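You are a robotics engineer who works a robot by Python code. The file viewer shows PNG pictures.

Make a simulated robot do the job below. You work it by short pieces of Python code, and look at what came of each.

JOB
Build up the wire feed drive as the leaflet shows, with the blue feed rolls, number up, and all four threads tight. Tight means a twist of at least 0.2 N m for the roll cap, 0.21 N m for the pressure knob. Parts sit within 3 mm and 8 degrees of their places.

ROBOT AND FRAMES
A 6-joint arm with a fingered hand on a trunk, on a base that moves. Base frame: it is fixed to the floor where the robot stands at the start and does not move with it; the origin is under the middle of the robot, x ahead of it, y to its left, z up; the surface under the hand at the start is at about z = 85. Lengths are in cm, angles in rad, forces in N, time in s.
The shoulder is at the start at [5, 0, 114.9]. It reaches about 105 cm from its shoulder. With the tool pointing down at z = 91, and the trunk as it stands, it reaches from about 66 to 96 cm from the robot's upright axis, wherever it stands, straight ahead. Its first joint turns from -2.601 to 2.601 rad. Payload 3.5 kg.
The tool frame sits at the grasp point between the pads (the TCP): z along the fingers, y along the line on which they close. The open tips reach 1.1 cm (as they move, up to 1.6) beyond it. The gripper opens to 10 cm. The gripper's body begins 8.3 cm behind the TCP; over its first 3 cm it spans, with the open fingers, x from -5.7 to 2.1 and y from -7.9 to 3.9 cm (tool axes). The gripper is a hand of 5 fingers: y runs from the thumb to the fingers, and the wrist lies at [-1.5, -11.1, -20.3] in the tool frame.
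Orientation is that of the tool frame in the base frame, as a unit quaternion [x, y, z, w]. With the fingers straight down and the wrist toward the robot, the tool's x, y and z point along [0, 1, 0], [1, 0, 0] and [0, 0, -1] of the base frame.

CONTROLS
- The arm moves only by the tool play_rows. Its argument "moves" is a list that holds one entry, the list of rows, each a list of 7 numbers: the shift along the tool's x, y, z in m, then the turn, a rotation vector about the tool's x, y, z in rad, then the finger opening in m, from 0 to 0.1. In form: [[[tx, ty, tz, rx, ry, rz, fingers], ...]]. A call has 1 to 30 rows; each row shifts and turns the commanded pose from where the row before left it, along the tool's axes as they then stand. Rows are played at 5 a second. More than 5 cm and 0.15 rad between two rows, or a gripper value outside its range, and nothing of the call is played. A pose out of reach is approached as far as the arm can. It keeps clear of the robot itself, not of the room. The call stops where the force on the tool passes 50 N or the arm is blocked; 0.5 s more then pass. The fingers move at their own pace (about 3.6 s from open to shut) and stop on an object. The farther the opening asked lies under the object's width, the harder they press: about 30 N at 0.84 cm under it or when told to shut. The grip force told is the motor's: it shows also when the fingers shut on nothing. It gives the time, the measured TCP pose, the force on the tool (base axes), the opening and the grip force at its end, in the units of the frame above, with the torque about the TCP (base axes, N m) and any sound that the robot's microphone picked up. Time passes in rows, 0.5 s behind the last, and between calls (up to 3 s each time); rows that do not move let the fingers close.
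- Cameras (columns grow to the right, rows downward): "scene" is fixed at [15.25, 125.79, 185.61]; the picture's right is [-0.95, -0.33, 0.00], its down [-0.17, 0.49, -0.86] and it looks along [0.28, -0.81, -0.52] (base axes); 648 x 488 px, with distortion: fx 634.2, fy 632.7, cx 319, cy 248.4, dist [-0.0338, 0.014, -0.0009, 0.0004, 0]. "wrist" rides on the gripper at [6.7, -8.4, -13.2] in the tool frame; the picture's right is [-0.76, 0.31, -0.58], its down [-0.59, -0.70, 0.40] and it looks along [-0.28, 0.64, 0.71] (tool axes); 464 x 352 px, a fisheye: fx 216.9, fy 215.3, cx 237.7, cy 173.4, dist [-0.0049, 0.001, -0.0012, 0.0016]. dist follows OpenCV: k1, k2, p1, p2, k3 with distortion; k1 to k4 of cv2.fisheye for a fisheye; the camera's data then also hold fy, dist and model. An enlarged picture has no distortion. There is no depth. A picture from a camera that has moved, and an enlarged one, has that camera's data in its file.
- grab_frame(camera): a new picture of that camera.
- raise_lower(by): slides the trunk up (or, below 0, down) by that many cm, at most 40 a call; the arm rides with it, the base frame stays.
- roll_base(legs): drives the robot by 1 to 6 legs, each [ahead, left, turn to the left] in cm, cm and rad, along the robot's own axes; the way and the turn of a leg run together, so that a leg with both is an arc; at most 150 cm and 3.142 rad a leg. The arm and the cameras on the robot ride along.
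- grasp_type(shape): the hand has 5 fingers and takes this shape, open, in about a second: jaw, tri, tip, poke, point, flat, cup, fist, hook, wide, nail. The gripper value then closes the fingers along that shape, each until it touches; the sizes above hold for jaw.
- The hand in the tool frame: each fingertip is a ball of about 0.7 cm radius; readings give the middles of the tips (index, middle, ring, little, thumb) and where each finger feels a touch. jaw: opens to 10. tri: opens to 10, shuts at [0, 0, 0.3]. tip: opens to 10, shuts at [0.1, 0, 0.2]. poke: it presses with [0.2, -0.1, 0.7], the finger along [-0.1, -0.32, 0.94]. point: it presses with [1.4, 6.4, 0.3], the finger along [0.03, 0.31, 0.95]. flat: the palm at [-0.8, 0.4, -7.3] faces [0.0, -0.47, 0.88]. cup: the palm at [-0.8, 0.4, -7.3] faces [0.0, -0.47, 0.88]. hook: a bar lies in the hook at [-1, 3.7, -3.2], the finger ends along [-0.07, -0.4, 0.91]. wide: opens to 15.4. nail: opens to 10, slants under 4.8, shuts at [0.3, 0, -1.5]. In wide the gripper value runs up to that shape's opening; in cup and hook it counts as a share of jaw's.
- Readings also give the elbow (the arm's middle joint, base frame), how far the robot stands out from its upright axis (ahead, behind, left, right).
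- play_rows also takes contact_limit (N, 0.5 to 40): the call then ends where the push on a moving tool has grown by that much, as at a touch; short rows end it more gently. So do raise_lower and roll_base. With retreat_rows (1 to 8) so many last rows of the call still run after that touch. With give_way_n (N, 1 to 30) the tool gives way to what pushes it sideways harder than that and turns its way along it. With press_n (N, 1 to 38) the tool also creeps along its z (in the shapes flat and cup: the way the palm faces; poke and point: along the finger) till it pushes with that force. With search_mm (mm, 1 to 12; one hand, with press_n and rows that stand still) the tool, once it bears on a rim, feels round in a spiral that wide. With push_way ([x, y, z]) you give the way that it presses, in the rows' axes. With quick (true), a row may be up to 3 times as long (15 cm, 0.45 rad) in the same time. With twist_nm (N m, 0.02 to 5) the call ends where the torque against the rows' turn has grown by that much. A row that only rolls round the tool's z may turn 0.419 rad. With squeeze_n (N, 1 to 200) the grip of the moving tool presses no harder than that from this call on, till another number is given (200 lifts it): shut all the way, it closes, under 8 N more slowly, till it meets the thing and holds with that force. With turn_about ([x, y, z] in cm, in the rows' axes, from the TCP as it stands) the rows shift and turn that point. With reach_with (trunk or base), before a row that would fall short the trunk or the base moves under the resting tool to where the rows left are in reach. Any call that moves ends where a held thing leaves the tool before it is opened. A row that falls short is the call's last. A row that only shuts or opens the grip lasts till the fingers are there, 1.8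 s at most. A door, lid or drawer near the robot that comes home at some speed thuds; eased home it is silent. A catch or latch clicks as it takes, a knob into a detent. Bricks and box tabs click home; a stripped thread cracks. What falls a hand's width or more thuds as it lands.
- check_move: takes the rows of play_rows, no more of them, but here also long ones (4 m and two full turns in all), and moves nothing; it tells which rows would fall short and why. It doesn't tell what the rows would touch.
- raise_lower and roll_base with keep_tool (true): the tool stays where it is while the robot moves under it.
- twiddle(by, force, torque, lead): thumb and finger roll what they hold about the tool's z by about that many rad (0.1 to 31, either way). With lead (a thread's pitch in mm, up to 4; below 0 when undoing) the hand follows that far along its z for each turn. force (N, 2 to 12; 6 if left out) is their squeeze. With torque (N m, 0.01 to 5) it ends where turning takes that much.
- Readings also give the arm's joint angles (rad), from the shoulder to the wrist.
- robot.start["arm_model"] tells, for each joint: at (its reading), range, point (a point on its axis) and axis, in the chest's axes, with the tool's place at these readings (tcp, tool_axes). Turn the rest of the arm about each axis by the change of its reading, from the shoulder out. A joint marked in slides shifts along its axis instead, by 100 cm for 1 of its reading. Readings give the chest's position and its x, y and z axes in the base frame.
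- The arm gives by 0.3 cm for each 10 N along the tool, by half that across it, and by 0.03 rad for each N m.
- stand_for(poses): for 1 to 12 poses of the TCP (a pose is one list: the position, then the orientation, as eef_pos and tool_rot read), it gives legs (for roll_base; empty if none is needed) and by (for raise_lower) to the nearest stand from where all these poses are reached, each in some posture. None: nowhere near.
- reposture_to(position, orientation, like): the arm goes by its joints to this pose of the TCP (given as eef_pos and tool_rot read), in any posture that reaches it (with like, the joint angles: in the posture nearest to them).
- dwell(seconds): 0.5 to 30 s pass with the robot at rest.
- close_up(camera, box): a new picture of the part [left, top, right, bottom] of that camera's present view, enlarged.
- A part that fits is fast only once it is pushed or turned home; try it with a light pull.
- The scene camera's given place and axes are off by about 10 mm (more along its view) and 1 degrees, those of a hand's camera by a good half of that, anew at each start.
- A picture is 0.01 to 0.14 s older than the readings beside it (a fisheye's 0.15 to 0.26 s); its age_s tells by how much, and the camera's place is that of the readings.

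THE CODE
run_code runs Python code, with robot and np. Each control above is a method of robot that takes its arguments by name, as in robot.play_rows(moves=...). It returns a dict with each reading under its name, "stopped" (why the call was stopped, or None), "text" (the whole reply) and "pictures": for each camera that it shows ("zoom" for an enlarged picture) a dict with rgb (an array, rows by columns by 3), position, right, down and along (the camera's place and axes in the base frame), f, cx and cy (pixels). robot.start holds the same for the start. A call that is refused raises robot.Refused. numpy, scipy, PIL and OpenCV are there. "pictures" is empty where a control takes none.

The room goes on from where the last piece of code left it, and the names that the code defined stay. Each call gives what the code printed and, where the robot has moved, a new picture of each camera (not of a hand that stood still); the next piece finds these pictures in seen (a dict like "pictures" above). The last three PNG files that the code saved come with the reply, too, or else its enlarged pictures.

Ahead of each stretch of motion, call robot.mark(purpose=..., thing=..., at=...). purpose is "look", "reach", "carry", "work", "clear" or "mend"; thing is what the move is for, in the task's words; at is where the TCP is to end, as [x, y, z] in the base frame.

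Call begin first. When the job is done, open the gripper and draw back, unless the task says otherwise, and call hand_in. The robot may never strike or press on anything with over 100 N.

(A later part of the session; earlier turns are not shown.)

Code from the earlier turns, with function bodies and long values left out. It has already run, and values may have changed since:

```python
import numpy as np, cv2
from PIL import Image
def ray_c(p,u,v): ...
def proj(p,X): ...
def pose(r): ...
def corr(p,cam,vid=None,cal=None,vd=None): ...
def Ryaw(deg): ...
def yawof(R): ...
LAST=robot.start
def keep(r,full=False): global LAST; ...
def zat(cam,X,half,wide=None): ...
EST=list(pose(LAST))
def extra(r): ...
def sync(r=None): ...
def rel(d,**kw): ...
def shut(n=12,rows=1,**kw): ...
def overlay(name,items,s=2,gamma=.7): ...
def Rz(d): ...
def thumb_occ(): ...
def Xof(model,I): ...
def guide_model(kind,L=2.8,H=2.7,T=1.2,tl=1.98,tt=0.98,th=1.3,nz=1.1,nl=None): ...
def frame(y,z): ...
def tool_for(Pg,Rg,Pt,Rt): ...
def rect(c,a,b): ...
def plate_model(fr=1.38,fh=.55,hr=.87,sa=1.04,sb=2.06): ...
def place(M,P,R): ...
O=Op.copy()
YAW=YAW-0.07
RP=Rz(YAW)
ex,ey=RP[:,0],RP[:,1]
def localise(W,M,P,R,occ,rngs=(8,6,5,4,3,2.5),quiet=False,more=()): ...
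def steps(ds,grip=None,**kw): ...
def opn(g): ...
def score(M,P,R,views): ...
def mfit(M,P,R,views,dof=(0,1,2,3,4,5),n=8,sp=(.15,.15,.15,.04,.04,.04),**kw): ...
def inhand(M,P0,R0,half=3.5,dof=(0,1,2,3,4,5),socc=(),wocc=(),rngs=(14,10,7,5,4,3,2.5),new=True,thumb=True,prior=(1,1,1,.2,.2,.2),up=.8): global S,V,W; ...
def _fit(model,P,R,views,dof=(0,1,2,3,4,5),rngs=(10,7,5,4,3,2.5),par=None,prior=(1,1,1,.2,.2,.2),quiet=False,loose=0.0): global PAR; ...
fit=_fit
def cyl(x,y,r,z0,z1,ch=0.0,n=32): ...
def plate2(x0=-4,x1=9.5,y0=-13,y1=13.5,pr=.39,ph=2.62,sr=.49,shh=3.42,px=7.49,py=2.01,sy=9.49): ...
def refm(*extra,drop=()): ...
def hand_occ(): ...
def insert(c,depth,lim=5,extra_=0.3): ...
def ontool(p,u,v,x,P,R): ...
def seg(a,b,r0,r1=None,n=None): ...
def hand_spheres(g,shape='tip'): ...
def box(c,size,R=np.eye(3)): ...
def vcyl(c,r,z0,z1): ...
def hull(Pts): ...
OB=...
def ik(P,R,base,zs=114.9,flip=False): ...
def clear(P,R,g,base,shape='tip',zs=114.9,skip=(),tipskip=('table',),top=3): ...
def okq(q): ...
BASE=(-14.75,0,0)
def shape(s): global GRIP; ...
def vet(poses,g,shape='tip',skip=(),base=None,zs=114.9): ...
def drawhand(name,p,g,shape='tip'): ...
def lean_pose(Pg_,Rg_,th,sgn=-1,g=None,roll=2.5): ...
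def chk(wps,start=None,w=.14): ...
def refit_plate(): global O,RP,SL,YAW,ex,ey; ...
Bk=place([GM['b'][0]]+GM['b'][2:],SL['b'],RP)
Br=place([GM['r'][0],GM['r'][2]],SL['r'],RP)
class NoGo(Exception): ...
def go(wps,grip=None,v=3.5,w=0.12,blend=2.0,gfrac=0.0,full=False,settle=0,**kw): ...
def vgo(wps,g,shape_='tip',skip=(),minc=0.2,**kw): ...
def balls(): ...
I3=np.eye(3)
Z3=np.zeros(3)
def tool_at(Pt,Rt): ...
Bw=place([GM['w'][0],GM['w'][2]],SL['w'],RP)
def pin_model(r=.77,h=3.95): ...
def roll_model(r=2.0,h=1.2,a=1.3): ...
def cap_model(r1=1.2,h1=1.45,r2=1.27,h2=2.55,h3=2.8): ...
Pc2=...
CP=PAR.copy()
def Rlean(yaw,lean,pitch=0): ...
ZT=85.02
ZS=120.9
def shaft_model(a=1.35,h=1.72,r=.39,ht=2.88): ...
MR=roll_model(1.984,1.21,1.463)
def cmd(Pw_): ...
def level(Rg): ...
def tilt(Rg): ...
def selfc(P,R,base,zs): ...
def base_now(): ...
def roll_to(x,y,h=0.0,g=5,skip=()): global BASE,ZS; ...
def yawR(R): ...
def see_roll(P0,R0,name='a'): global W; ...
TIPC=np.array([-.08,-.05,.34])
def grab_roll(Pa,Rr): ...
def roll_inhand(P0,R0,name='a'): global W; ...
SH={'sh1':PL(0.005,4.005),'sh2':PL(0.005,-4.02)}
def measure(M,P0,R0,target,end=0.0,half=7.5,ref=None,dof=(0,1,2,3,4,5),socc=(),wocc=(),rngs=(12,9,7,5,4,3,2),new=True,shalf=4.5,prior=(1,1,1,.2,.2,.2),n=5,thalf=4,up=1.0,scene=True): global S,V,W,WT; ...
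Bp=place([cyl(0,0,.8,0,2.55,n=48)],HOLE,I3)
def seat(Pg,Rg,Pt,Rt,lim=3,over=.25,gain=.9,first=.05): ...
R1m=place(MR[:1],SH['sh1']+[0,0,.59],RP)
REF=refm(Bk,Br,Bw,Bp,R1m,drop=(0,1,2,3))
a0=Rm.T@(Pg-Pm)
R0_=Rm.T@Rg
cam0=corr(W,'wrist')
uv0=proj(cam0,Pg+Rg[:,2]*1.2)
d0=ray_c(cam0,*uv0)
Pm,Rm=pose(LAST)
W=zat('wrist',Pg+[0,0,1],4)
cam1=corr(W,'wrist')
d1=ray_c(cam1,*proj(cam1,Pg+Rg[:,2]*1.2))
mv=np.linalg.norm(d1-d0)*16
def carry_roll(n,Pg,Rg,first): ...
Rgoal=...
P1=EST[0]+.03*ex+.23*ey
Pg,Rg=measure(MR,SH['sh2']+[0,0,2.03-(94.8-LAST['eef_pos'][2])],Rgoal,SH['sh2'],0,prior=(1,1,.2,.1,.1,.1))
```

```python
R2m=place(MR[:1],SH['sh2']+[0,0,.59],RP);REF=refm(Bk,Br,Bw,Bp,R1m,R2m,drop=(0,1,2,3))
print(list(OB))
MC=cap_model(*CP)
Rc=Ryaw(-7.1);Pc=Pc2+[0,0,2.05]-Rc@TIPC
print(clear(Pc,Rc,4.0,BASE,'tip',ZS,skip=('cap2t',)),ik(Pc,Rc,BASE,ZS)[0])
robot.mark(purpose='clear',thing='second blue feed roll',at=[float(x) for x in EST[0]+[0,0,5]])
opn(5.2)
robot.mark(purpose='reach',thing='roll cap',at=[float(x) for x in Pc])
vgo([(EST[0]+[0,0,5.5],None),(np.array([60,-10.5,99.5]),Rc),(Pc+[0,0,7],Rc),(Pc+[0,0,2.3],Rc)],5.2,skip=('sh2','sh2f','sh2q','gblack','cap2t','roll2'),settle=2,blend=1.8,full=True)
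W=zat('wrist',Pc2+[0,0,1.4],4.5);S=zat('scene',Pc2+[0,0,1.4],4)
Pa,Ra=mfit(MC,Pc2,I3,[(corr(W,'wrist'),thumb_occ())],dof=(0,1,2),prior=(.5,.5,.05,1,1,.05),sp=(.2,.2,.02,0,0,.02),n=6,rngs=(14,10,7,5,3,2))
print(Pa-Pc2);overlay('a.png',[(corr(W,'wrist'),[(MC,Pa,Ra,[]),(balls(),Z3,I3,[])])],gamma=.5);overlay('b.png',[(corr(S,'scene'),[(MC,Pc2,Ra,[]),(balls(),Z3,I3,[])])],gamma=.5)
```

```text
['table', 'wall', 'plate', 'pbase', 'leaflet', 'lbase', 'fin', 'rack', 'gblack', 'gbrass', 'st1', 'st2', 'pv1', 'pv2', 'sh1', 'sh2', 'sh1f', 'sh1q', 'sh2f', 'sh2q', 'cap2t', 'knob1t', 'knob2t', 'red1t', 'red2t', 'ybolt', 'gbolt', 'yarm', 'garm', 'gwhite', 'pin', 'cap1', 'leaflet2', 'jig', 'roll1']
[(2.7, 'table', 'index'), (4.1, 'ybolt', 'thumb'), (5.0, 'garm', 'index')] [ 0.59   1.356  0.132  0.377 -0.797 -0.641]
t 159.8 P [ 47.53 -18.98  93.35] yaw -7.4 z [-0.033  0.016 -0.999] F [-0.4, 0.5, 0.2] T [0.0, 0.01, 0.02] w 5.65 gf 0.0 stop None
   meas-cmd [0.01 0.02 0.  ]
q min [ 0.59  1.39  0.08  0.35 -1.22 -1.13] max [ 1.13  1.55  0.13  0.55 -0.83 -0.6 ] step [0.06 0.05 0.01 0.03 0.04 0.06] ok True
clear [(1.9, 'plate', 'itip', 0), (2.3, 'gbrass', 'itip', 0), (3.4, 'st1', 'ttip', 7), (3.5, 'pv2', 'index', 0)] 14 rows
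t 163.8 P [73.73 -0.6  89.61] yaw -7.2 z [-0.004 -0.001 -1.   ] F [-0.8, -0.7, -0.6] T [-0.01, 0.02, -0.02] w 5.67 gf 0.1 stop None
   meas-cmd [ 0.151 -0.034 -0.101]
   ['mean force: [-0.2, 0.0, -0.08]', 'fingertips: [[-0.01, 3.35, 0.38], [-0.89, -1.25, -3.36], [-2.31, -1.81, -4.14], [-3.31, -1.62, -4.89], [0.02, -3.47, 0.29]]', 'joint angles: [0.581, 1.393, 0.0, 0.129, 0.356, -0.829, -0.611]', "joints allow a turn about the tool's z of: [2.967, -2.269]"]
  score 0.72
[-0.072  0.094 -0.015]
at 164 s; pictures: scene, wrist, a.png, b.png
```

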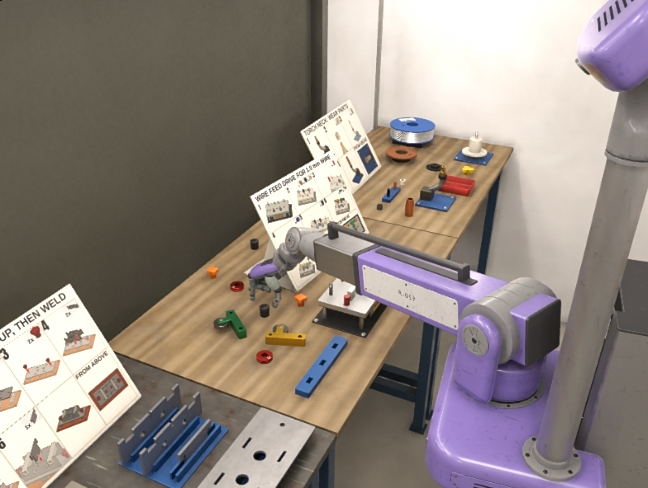

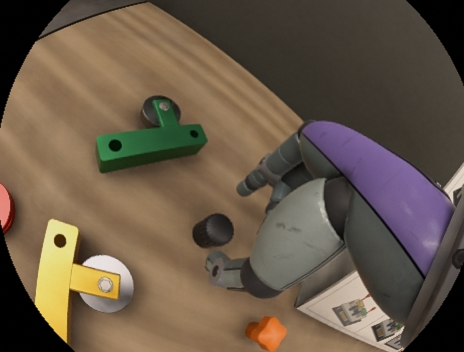

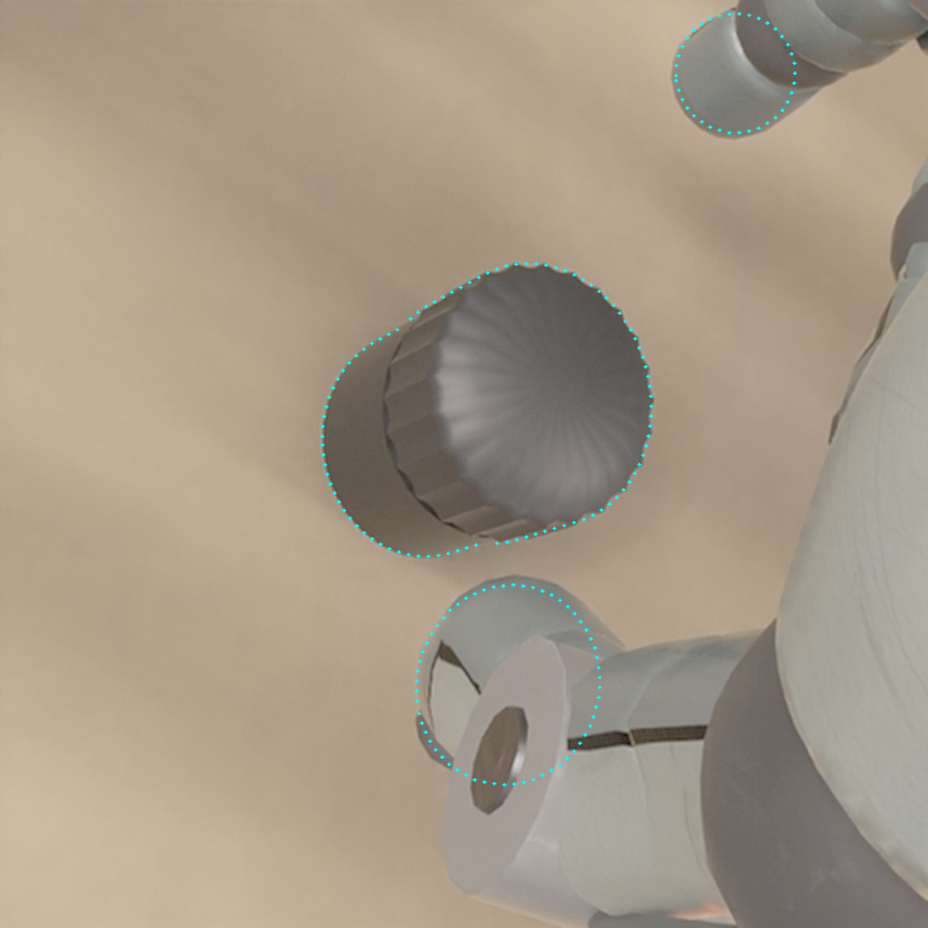

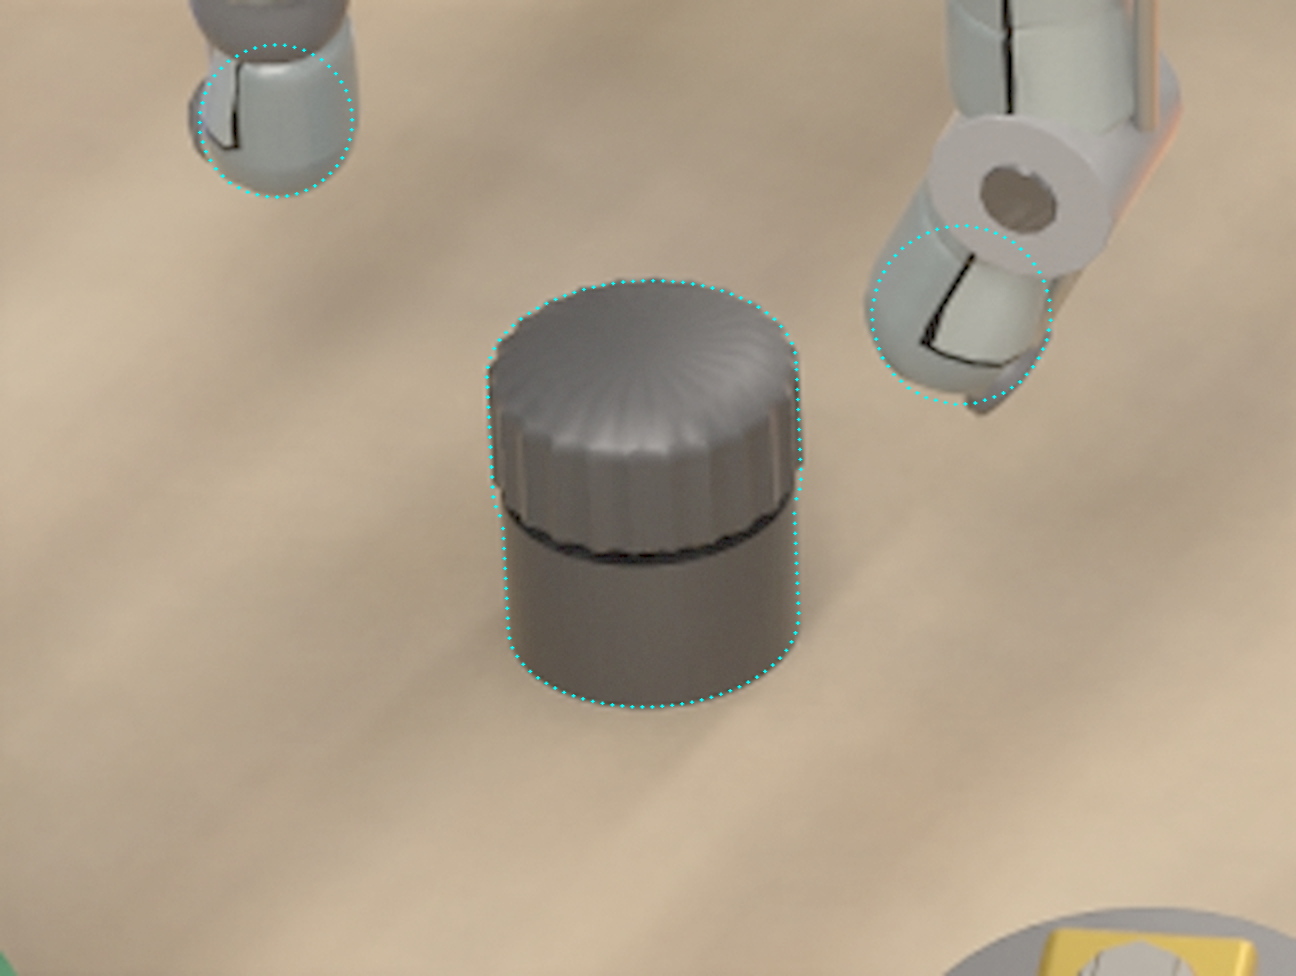

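```python
OB['roll2']=vcyl(SH['sh2'],2.0,O[2],O[2]+1.8)
wide=robot.grab_frame(camera='wrist')['pictures']['wrist']
Wy3=zat('wrist',[64.5,8,86.5],6.5,wide);Wg3=zat('wrist',[79,7.5,86.5],7.5,wide);Wk3=zat('wrist',[65.88,-8.07,86.5],3,wide)
Sy3=zat('scene',[64.5,8,86.5],5.5);Sg3=zat('scene',[79,7.5,86.5],5.5);Sk3=zat('scene',[65.88,-8.07,86.5],3.2)
for n in 'Wy3 Wg3 Wk3 Sy3 Sg3 Sk3'.split(): Image.fromarray(globals()[n]['rgb']).resize((globals()[n]['rgb'].shape[1]*2,globals()[n]['rgb'].shape[0]*2),Image.LANCZOS).save('/tmp/'+n+'.jpg',quality=95)
d3=Pc2-Pa
Pt_=cmd(np.array([*(0.7*Pa+0.3*Pc2)[:2],ZT])+[0,0,2.1])-Rc@TIPC;print(Pt_,EST[0])
go([(Pt_+[0,0,1.0],Rc),(Pt_,Rc)],v=1,blend=.4,grip=3.6,settle=2,k=0,full=True)
W=zat('wrist',Pc2+[0,0,1.4],3.5);S=zat('scene',Pc2+[0,0,1.4],4)
Pa,Ra=mfit(MC,Pc2,I3,[(corr(W,'wrist'),thumb_occ())],dof=(0,1,2),prior=(.5,.5,.05,1,1,.05),sp=(.2,.2,.02,0,0,.02),n=6,rngs=(14,10,7,5,3,2))
Pm,Rm=pose(LAST);print(Pa-Pc2,'in tool',Rm.T@(Pa+[0,0,2.1]-Pm));overlay('a.png',[(corr(W,'wrist'),[(MC,Pa,Ra,[]),(balls(),Z3,I3,[])])],gamma=.5);overlay('b.png',[(corr(S,'scene'),[(MC,Pc2,Ra,[]),(balls(),Z3,I3,[])])],gamma=.5)
```

```text
[73.423 -0.475 87.531] [73.624 -0.576 89.681]
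t 165.4 P [73.74 -0.6  87.52] yaw -7.2 z [-0.004 -0.001 -1.   ] F [-0.1, -0.1, -0.8] T [-0.01, 0.01, 0.01] w 3.25 gf 0.1 stop None
   meas-cmd [ 0.317 -0.125 -0.011]
   ['mean force: [-0.15, 0.21, -0.14]', 'fingertips: [[0.0, 2.53, 0.35], [-0.87, -1.17, -3.18], [-2.31, -1.81, -4.14], [-3.31, -1.62, -4.89], [0.01, -2.62, 0.31]]', 'joint angles: [0.581, 1.36, 0.0, 0.133, 0.368, -0.798, -0.627]', "joints allow a turn about the tool's z of: [2.967, -2.269]"]
  score 0.65
[0.033 0.016 0.024] in tool [-0.046 -0.182  0.376]
at 165 s; pictures: scene, wrist, a.png, b.png
```

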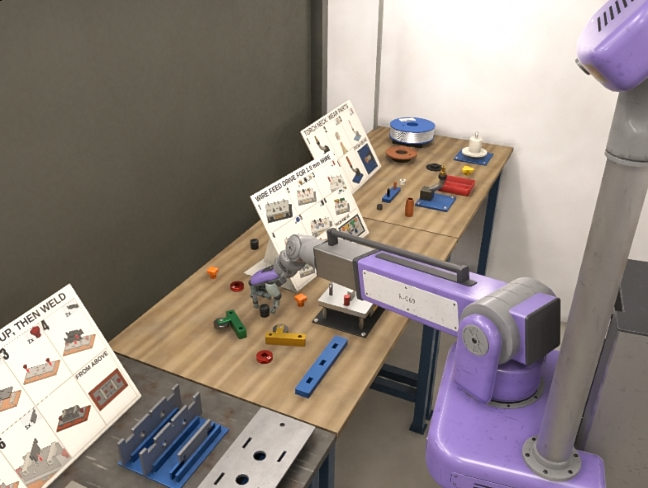

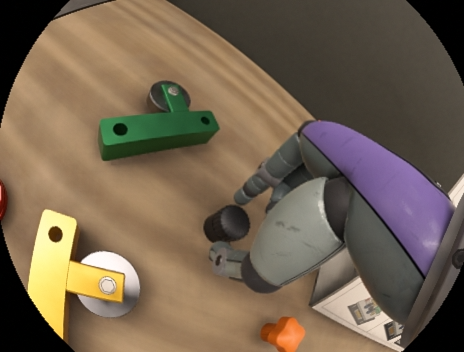

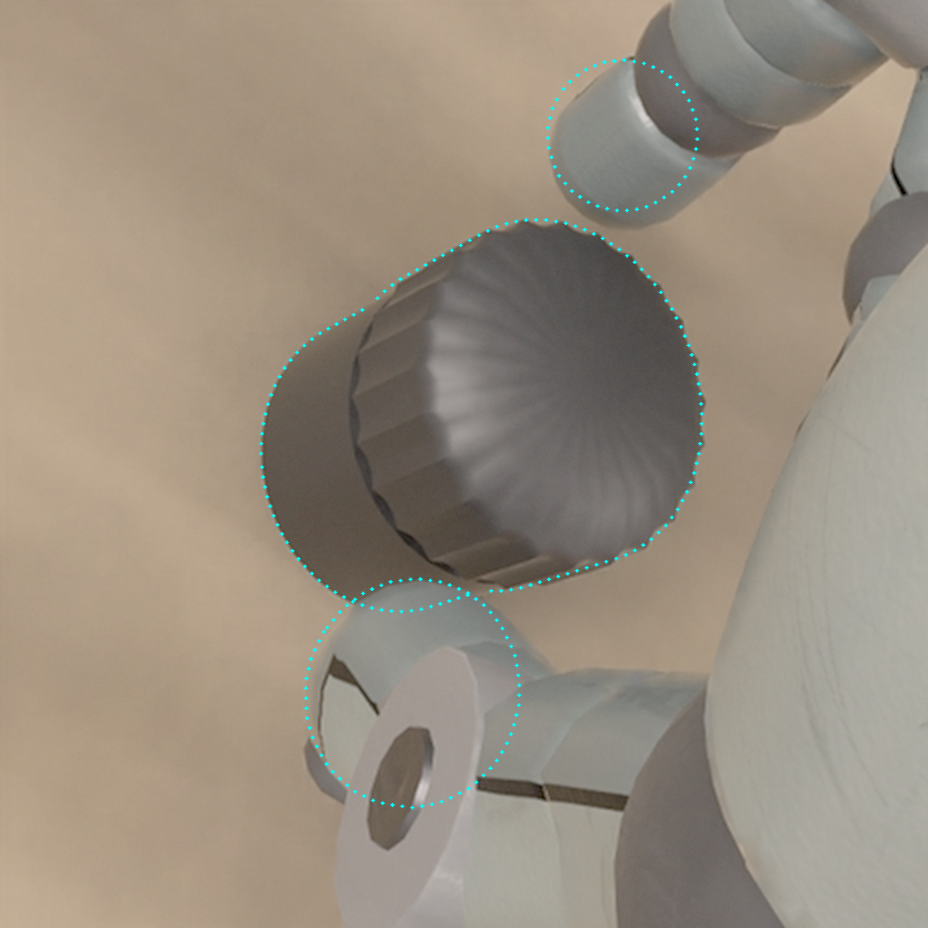

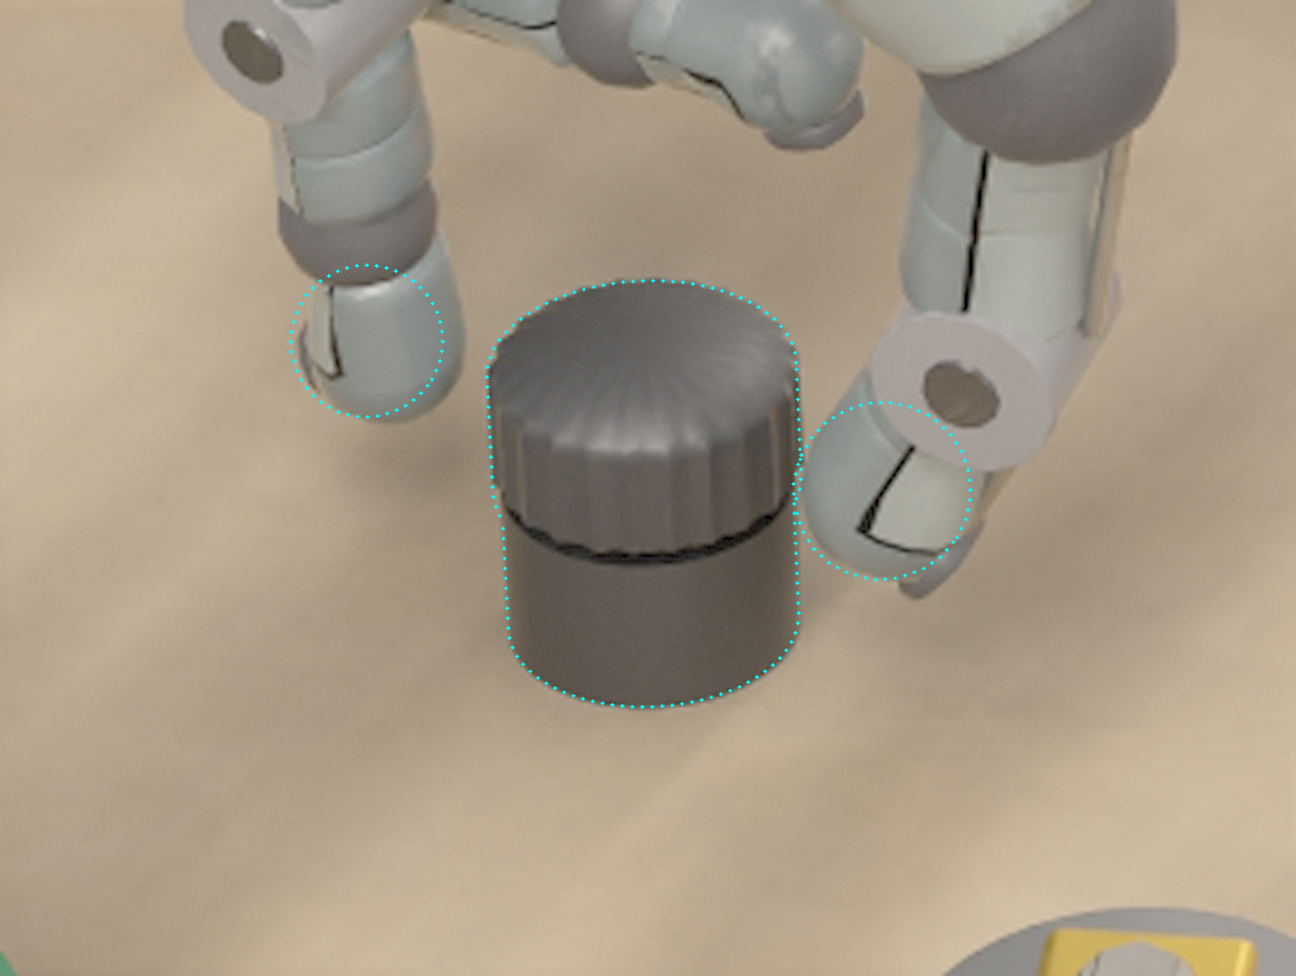

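```python
shut(7)
OB.pop('cap2t')
robot.mark(purpose='carry',thing='roll cap',at=[float(x) for x in SH['sh2']+[0,0,5.0]])
rel([0,0,1.2],v=.6,full=True,settle=1,k=0)
def cap_inhand(P0,name='a',M=None):
    global W,S
    M=M or MC
    W=zat('wrist',P0+[0,0,1.4],3.5);S=zat('scene',P0+[0,0,1.4],4);Pm,Rm=pose(LAST)
    to=thumb_occ();V=[(corr(W,'wrist'),to),(corr(S,'scene'),to[:2])]
    for k in (1,2):
        P_,R_=mfit(M,P0,I3,V[:k],dof=(0,1,2,3,4),prior=(.3,.3,.1,.1,.1,.1),sp=(.1,.1,.05,.02,.02,.02),n=5,rngs=(10,7,5,3,2),loose=0.1*(k-1))
        print('P',P_,'grip pt in tool',Rm.T@(P_+2.1*R_[:,2]-Pm),'axis',R_[:,2])
        overlay('ab'[k-1]+'.png',[(V[k-1][0],[(M,P_,R_,[]),(balls(),Z3,I3,[])])],gamma=.5)
    return P_,R_
Pg,Rg=cap_inhand(Pc2+[.1,0,1.2])
```

```text
t 167.0 P [73.74 -0.6  87.52] yaw -7.2 z [-0.004 -0.001 -1.   ] F [0.0, 0.2, 0.2] T [0.01, 0.0, -0.01] w 2.5 gf 7.1 stop None
   meas-cmd [ 0.317 -0.125 -0.011]
   ['mean force: [-0.14, -0.01, 0.01]', 'fingertips: [[0.0, 1.68, 0.22], [-0.93, -1.39, -3.91], [-2.3, -1.77, -4.76], [-3.16, -1.75, -5.51], [0.06, -1.94, 0.31]]', 'touch: [[0.16, 1.25, 0.26], -, -, -, [0.02, -1.33, 0.33]]', 'joint angles: [0.581, 1.358, 0.0, 0.133, 0.368, -0.798, -0.627]', "joints allow a turn about the tool's z of: [2.967, -2.269]"]
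t 168.3 P [73.55 -0.49 88.72] yaw -7.2 z [-0.004 -0.001 -1.   ] F [-0.4, 0.1, 0.0] T [0.02, 0.02, 0.01] w 2.5 gf 6.6 stop None
   meas-cmd [ 0.095 -0.002 -0.01 ]
   ['fingertips: [[0.01, 1.85, 0.3], [-0.79, -1.52, -4.87], [-2.31, -1.98, -5.47], [-3.22, -1.68, -6.25], [0.06, -1.94, 0.31]]', 'touch: [[0.0, 1.26, 0.3], -, -, -, [0.01, -1.16, 0.27]]', 'joint angles: [0.581, 1.377, 0.0, 0.129, 0.361, -0.815, -0.618]', "joints allow a turn about the tool's z of: [2.967, -2.269]"]
  score 0.71
P [73.444 -0.64  86.283] grip pt in tool [-0.11 -0.15  0.34] axis [-0.028  0.028  0.999]
  score 0.42
P [73.528 -0.588 86.259] grip pt in tool [-0.066 -0.032  0.362] axis [-0.009  0.017  1.   ]
at 168 s; pictures: scene, wrist, a.png, b.png
```

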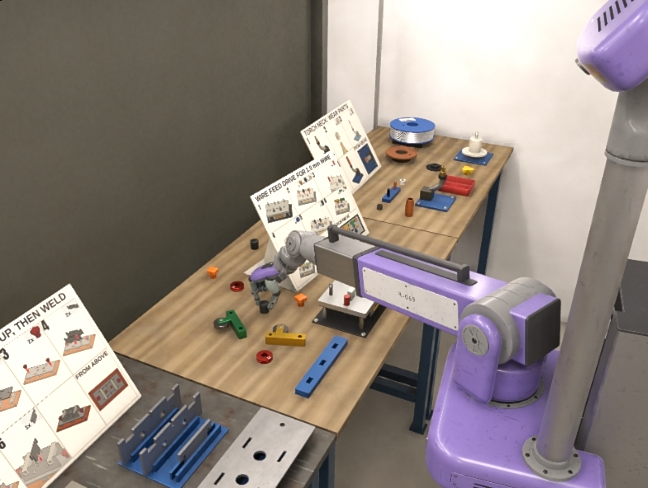

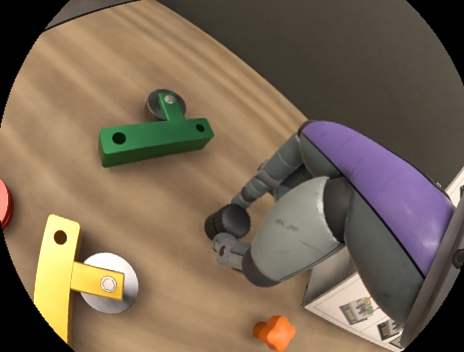

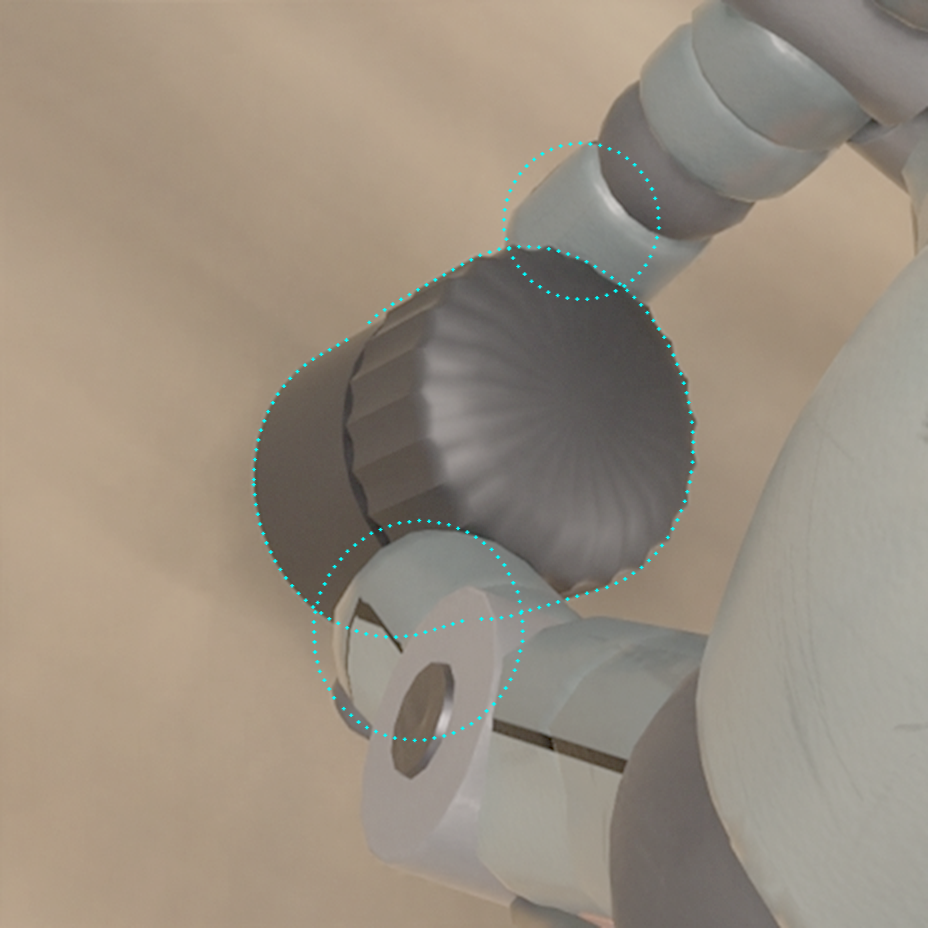

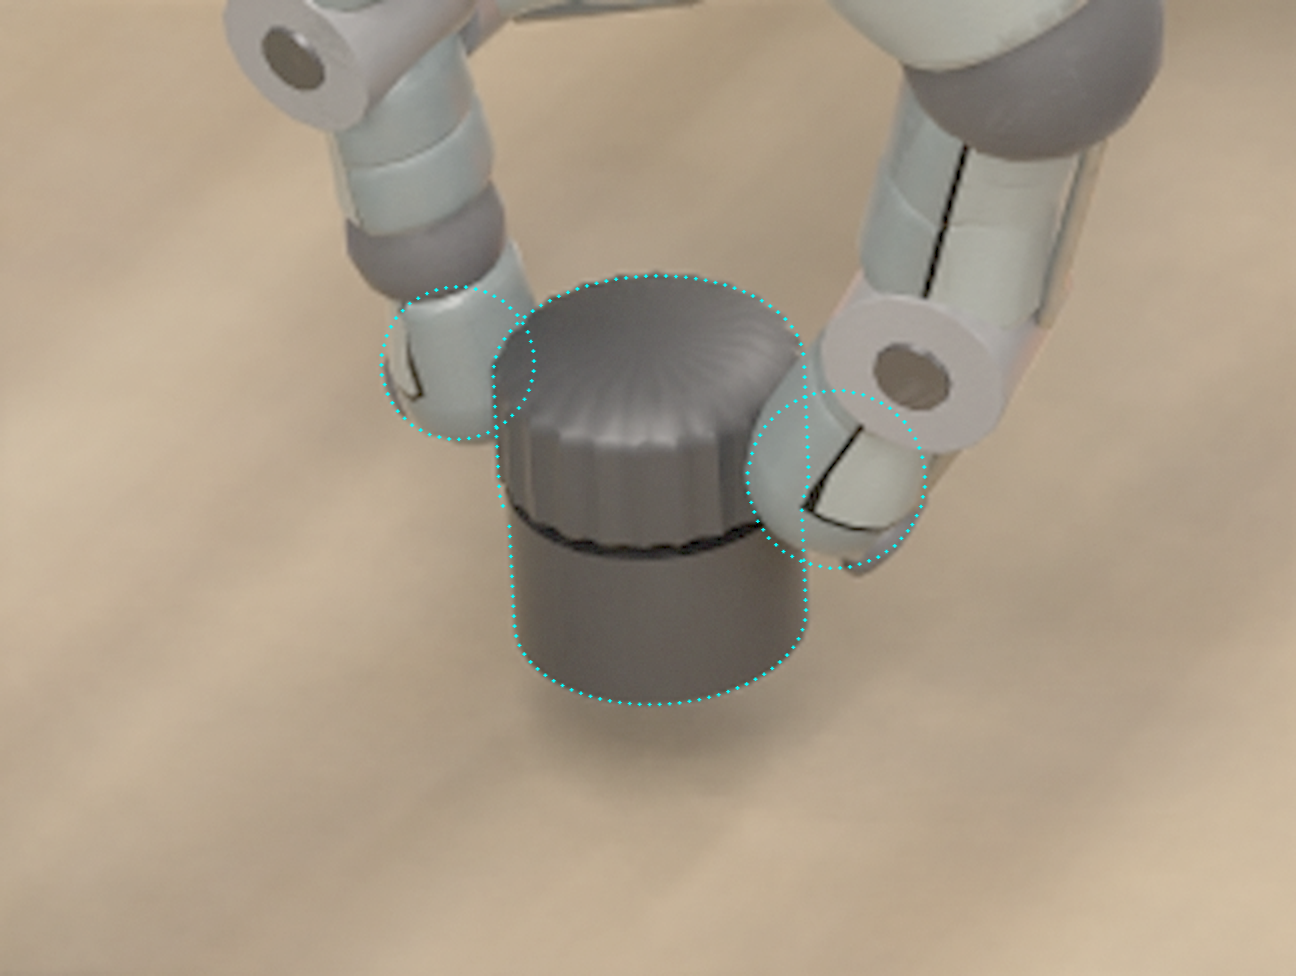

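```python
Pm,Rm=pose(LAST);offC=Rm.T@(Pg-Pm);print(offC)
Ph=SH['sh2']+[0,0,3.3]-Rc@offC
vgo([(EST[0]+[-1.5,-1,9],None),(np.array([63,-8,101.5]),None),(Ph+[0,0,3.8],Rc),(Ph,Rc)],2.5,skip=('sh2',),v=3,blend=1.8,settle=4,full=True)
Pg,Rg=measure(MC,SH['sh2']+[0,0,3.3],RP,SH['sh2'],0,dof=(0,1,2,3,4),prior=(1,1,.2,.05,.05,.05),up=1.2,thalf=3.5)
```

```text
[-0.096  0.001  2.461]
q min [ 0.59  1.39  0.08  0.35 -1.24 -1.13] max [ 1.14  1.59  0.13  0.58 -0.83 -0.61] step [0.05 0.05 0.01 0.02 0.05 0.05] ok True
clear [(2.4, 'gblack', 'itip', 16), (2.9, 'roll2', 'ttip', 16), (3.2, 'sh2q', 'ttip', 16), (3.9, 'gbrass', 'itip', 15)] 17 rows
t 172.8 P [ 47.66 -19.    97.12] yaw -7.5 z [ 0.004  0.001 -1.   ] F [-0.3, 0.1, 0.0] T [-0.03, 0.01, 0.0] w 2.48 gf 7.0 stop None
   meas-cmd [-0.057 -0.015 -0.188]
   ['mean force: [0.27, -0.05, -0.15]', 'fingertips: [[-0.04, 1.69, 0.27], [-0.79, -1.52, -4.87], [-2.31, -1.98, -5.47], [-3.22, -1.68, -6.25], [0.06, -1.94, 0.31]]', 'touch: [[0.17, 1.36, 0.35], -, -, -, [0.05, -1.34, 0.34]]', 'joint angles: [1.136, 1.511, 0.0, 0.086, 0.579, -1.19, -1.129]', "joints allow a turn about the tool's z of: [3.142, -1.396]"]
fit n 315 inl 0.89 med 0.26 bias -0.02 shift [0. 0. 0.] par []
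  view shift [ 0.036 -0.123 -0.039] [0.001 0.001 0.001]
  score 0.66
hand camera alone [-0.17  -0.01   3.301] [-0.8 -2.   0. ]
  score 0.52
offset [-0.106 -0.06   3.094] angles [ 0.7  0.7 -0. ] end [-0.106 -0.06   3.094]
at 173 s; pictures: scene, wrist, a.png, b.png
```

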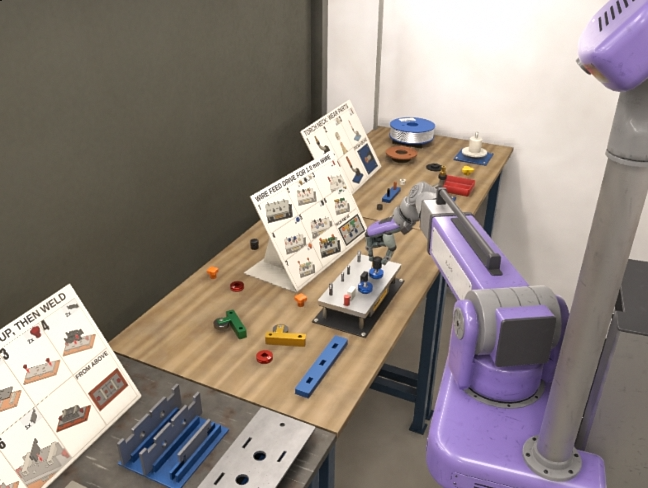

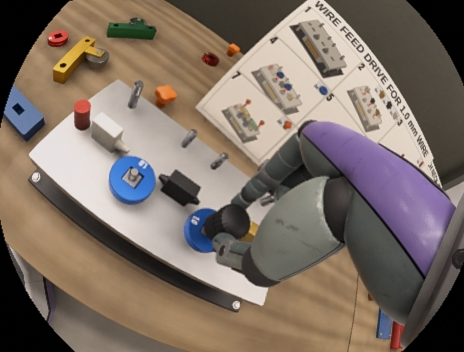

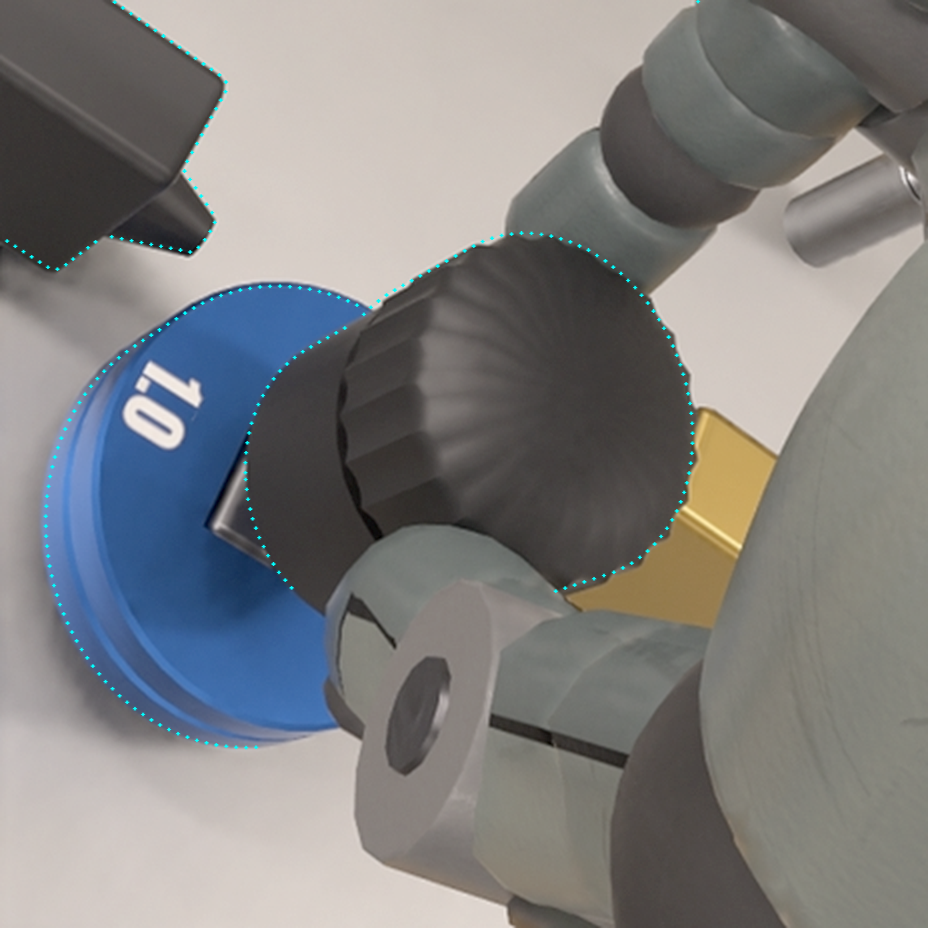

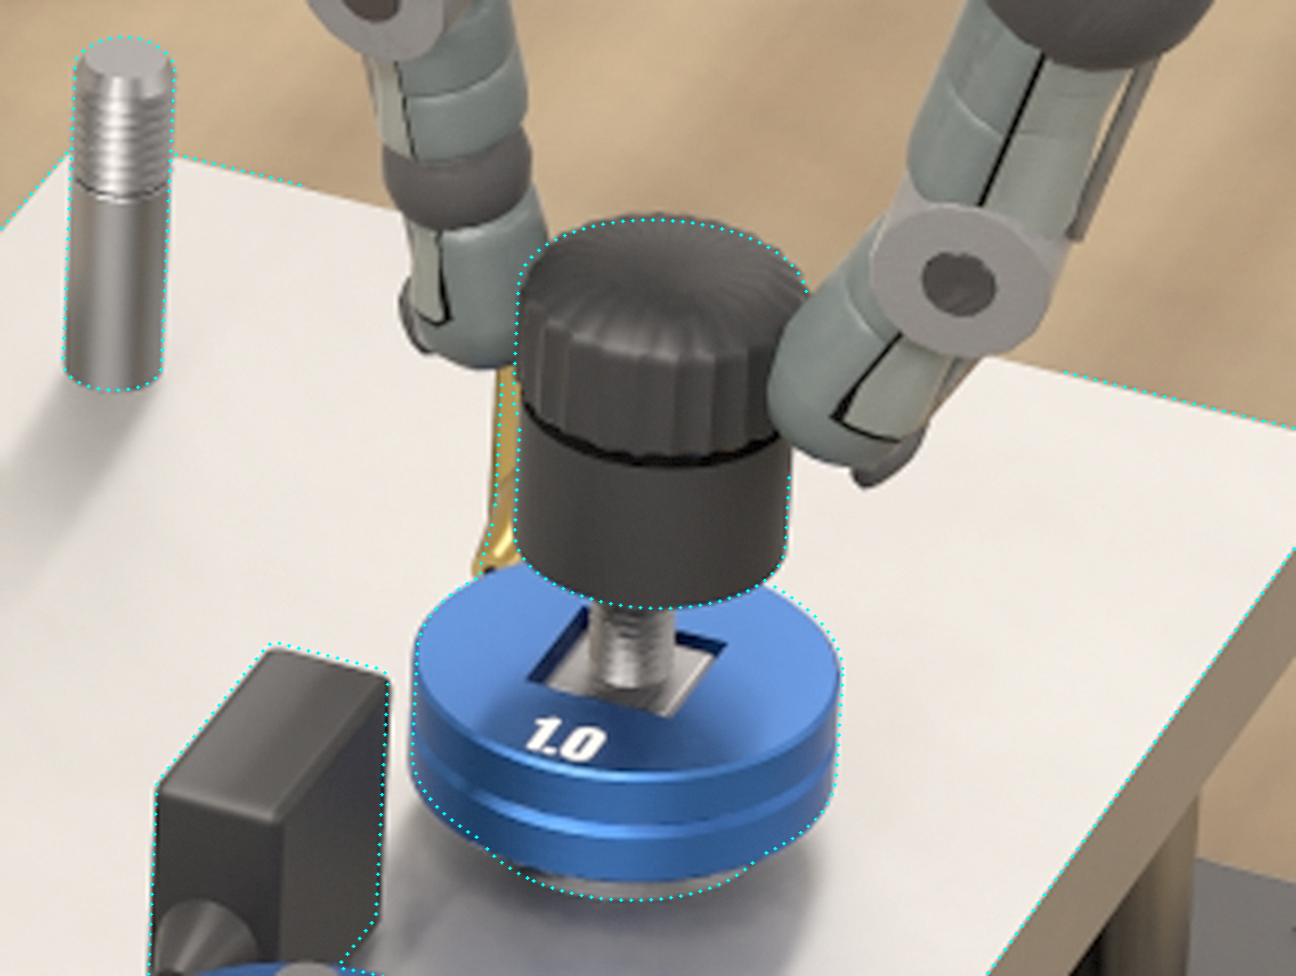

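```python
z0=LAST['eef_pos'][2]
steps([.12*ex+.06*ey,[0,0,-.05],[0,0,-.1]]+[[0,0,-.12]]*10,contact_limit=2,full=True)
print('went',z0-LAST['eef_pos'][2])
Pg,Rg=measure(MC,SH['sh2']+[0,0,3.1-(z0-LAST['eef_pos'][2])],RP,SH['sh2'],0,dof=(0,1,2,3,4),prior=(1,1,.2,.05,.05,.05),up=1.2,thalf=3.5)
```

```text
t 175.3 P [ 47.79 -18.97  96.43] yaw -7.5 z [ 0.002  0.001 -1.   ] F [-0.9, 0.5, 1.0] T [0.03, 0.04, 0.0] w 2.48 gf 7.2 stop stopped in row 10: the force on the tool changed by as much as was asked; the commanded pose now lies on the row's line, as far along as the tool got
   meas-cmd [-0.037 -0.025  0.529]
   ['fingertips: [[-0.04, 1.69, 0.27], [-0.79, -1.52, -4.87], [-2.31, -1.98, -5.47], [-3.22, -1.68, -6.25], [0.06, -1.94, 0.31]]', 'touch: [[0.12, 1.21, 0.29], -, -, -, [0.0, -1.41, 0.31]]', 'joint angles: [1.131, 1.499, 0.0, 0.087, 0.579, -1.178, -1.131]', "joints allow a turn about the tool's z of: [3.142, -1.571]", "stopped in row 10: the force on the tool changed by as much as was asked; the commanded pose now lies on the row's line, as far along as the tool got"]
went 0.6899999999999977
fit n 313 inl 0.88 med 0.27 bias -0.0 shift [0. 0. 0.] par []
  view shift [-0.005 -0.048  0.063] [ 0.002  0.001 -0.001]
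  score 0.67
hand camera alone [0.008 0.044 2.564] [-0.1 -0.5  0. ]
  score 0.58
offset [0.064 0.004 2.403] angles [ 0.9  1.6 -0. ] end [0.064 0.004 2.403]
at 175 s; pictures: scene, wrist, a.png, b.png
```

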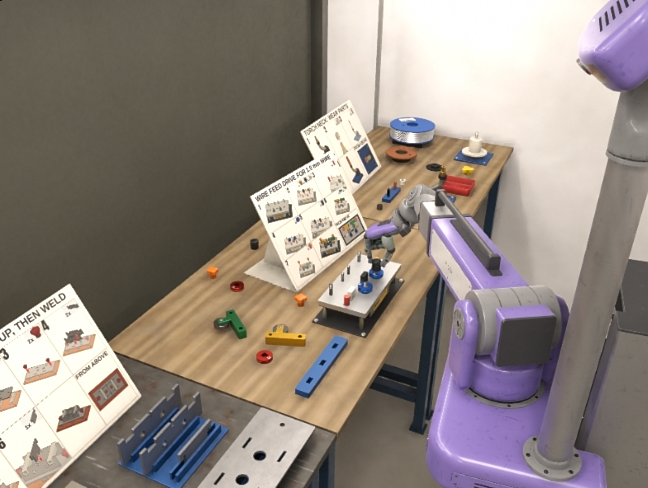

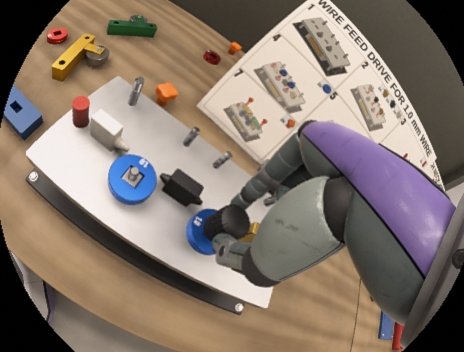

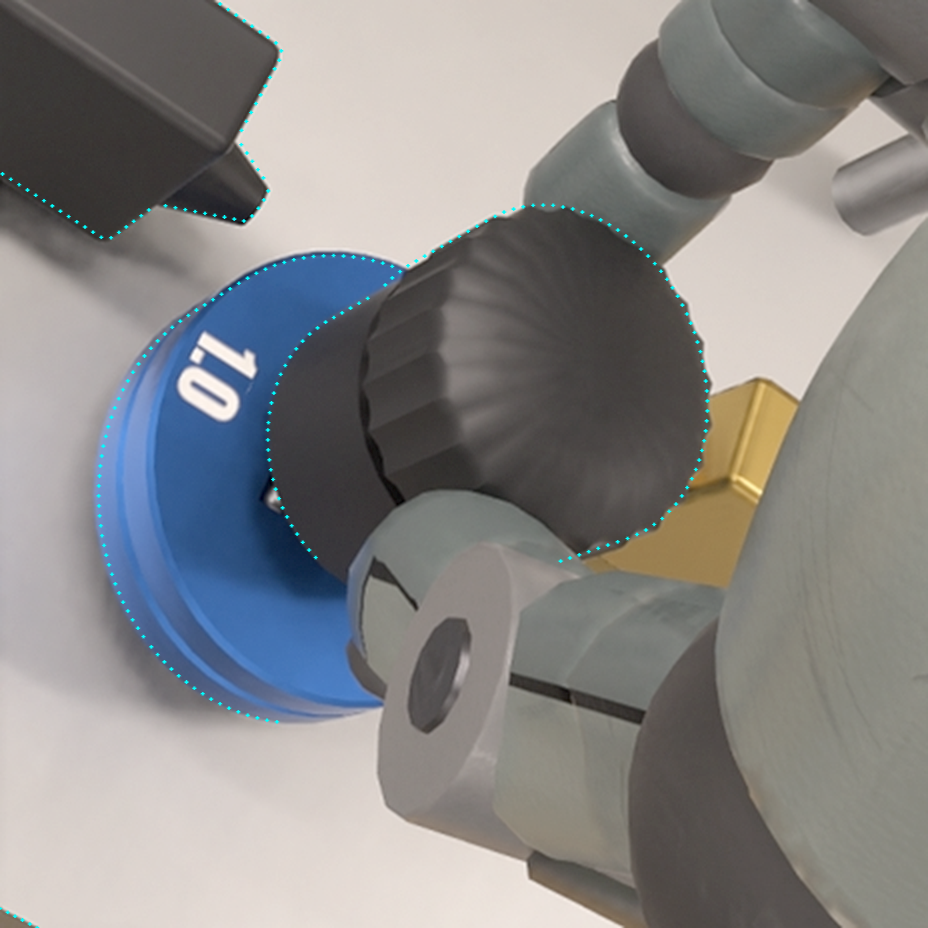

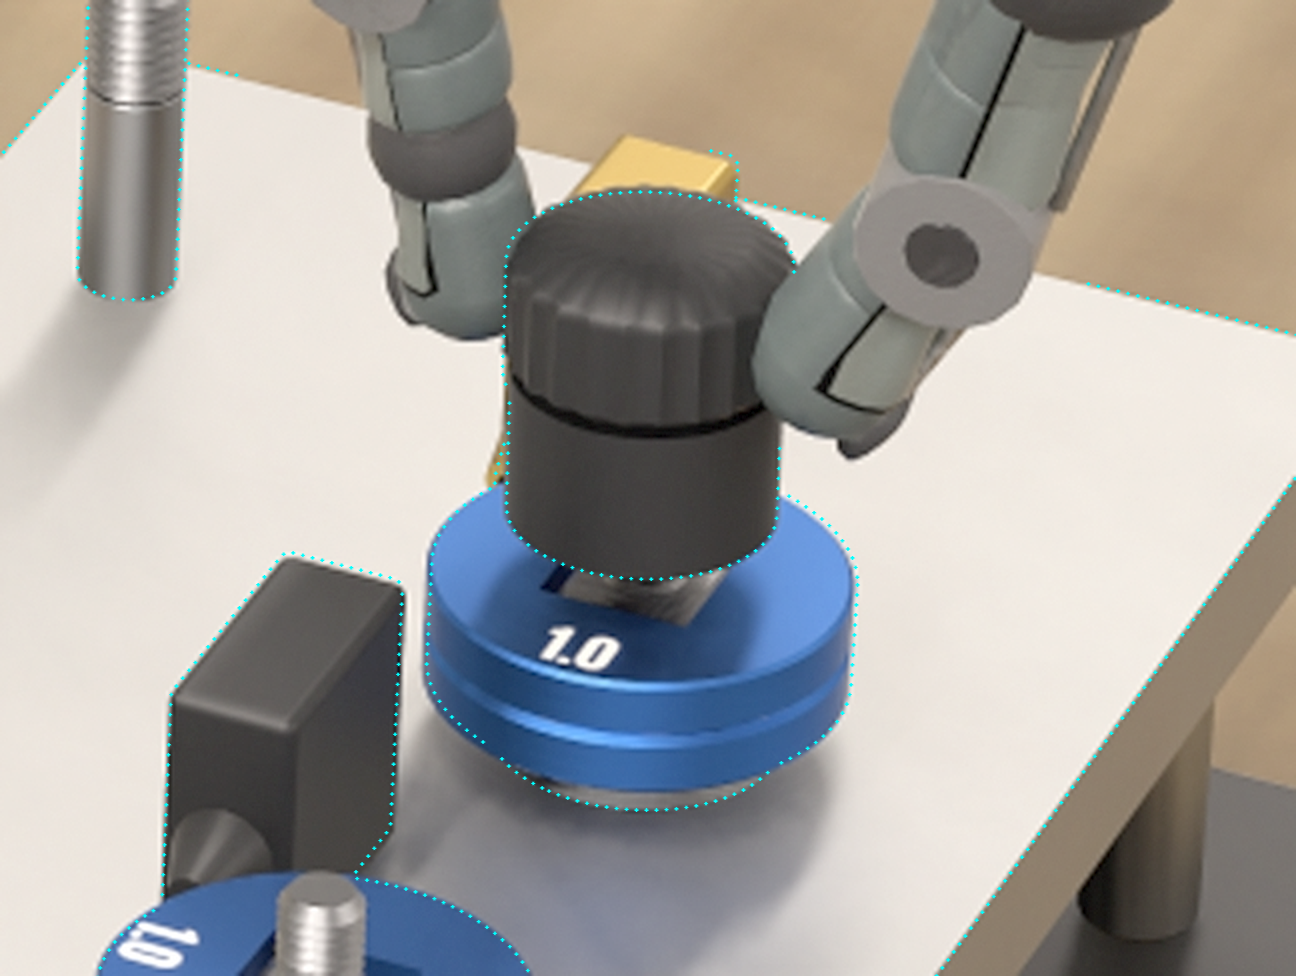

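```python
robot.mark(purpose='work',thing='roll cap',at=[float(x) for x in EST[0]-[0,0,.6]])
r=robot.twiddle(by=6.3,force=6,torque=0.08,lead=1.25);sync(r)
def capz(s,z,M=None,**kw):
    return measure(M or MC,SH[s]+[0,0,z],RP,SH[s],0,dof=(0,1,2,3,4),prior=(.1,.1,.5,.05,.05,.05),up=1.2,thalf=3.5,**kw)
Pg,Rg=capz('sh2',2.3)
```

```text
t 195.8 P [ 47.89 -19.03  96.33] yaw -7.5 z [ 0.004  0.001 -1.   ] F [-0.5, 0.2, 0.4] T [0.03, -0.01, -0.02] w 3.16 gf 0.1 stop None
   ['fingertips: [[0.55, 2.17, 0.37], [-0.83, -1.35, -3.86], [-2.41, -1.81, -4.45], [-3.32, -1.62, -5.44], [-0.58, -2.19, 0.31]]', 'joint angles: [1.131, 1.497, 0.0, 0.087, 0.581, -1.175, -1.134]', 'fingers rolled: 6.266', 'strokes: 10']
fit n 303 inl 0.88 med 0.26 bias -0.03 shift [0. 0. 0.] par []
  view shift [-0.011 -0.134  0.066] [0.001 0.002 0.001]
  score 0.73
hand camera alone [-0.074  0.03   2.115] [-0.5 -0.5  0.2]
  score 0.57
offset [-0.016 -0.026  1.904] angles [1.  2.4 0.2] end [-0.016 -0.026  1.904]
at 196 s; pictures: scene, wrist, a.png, b.png
```

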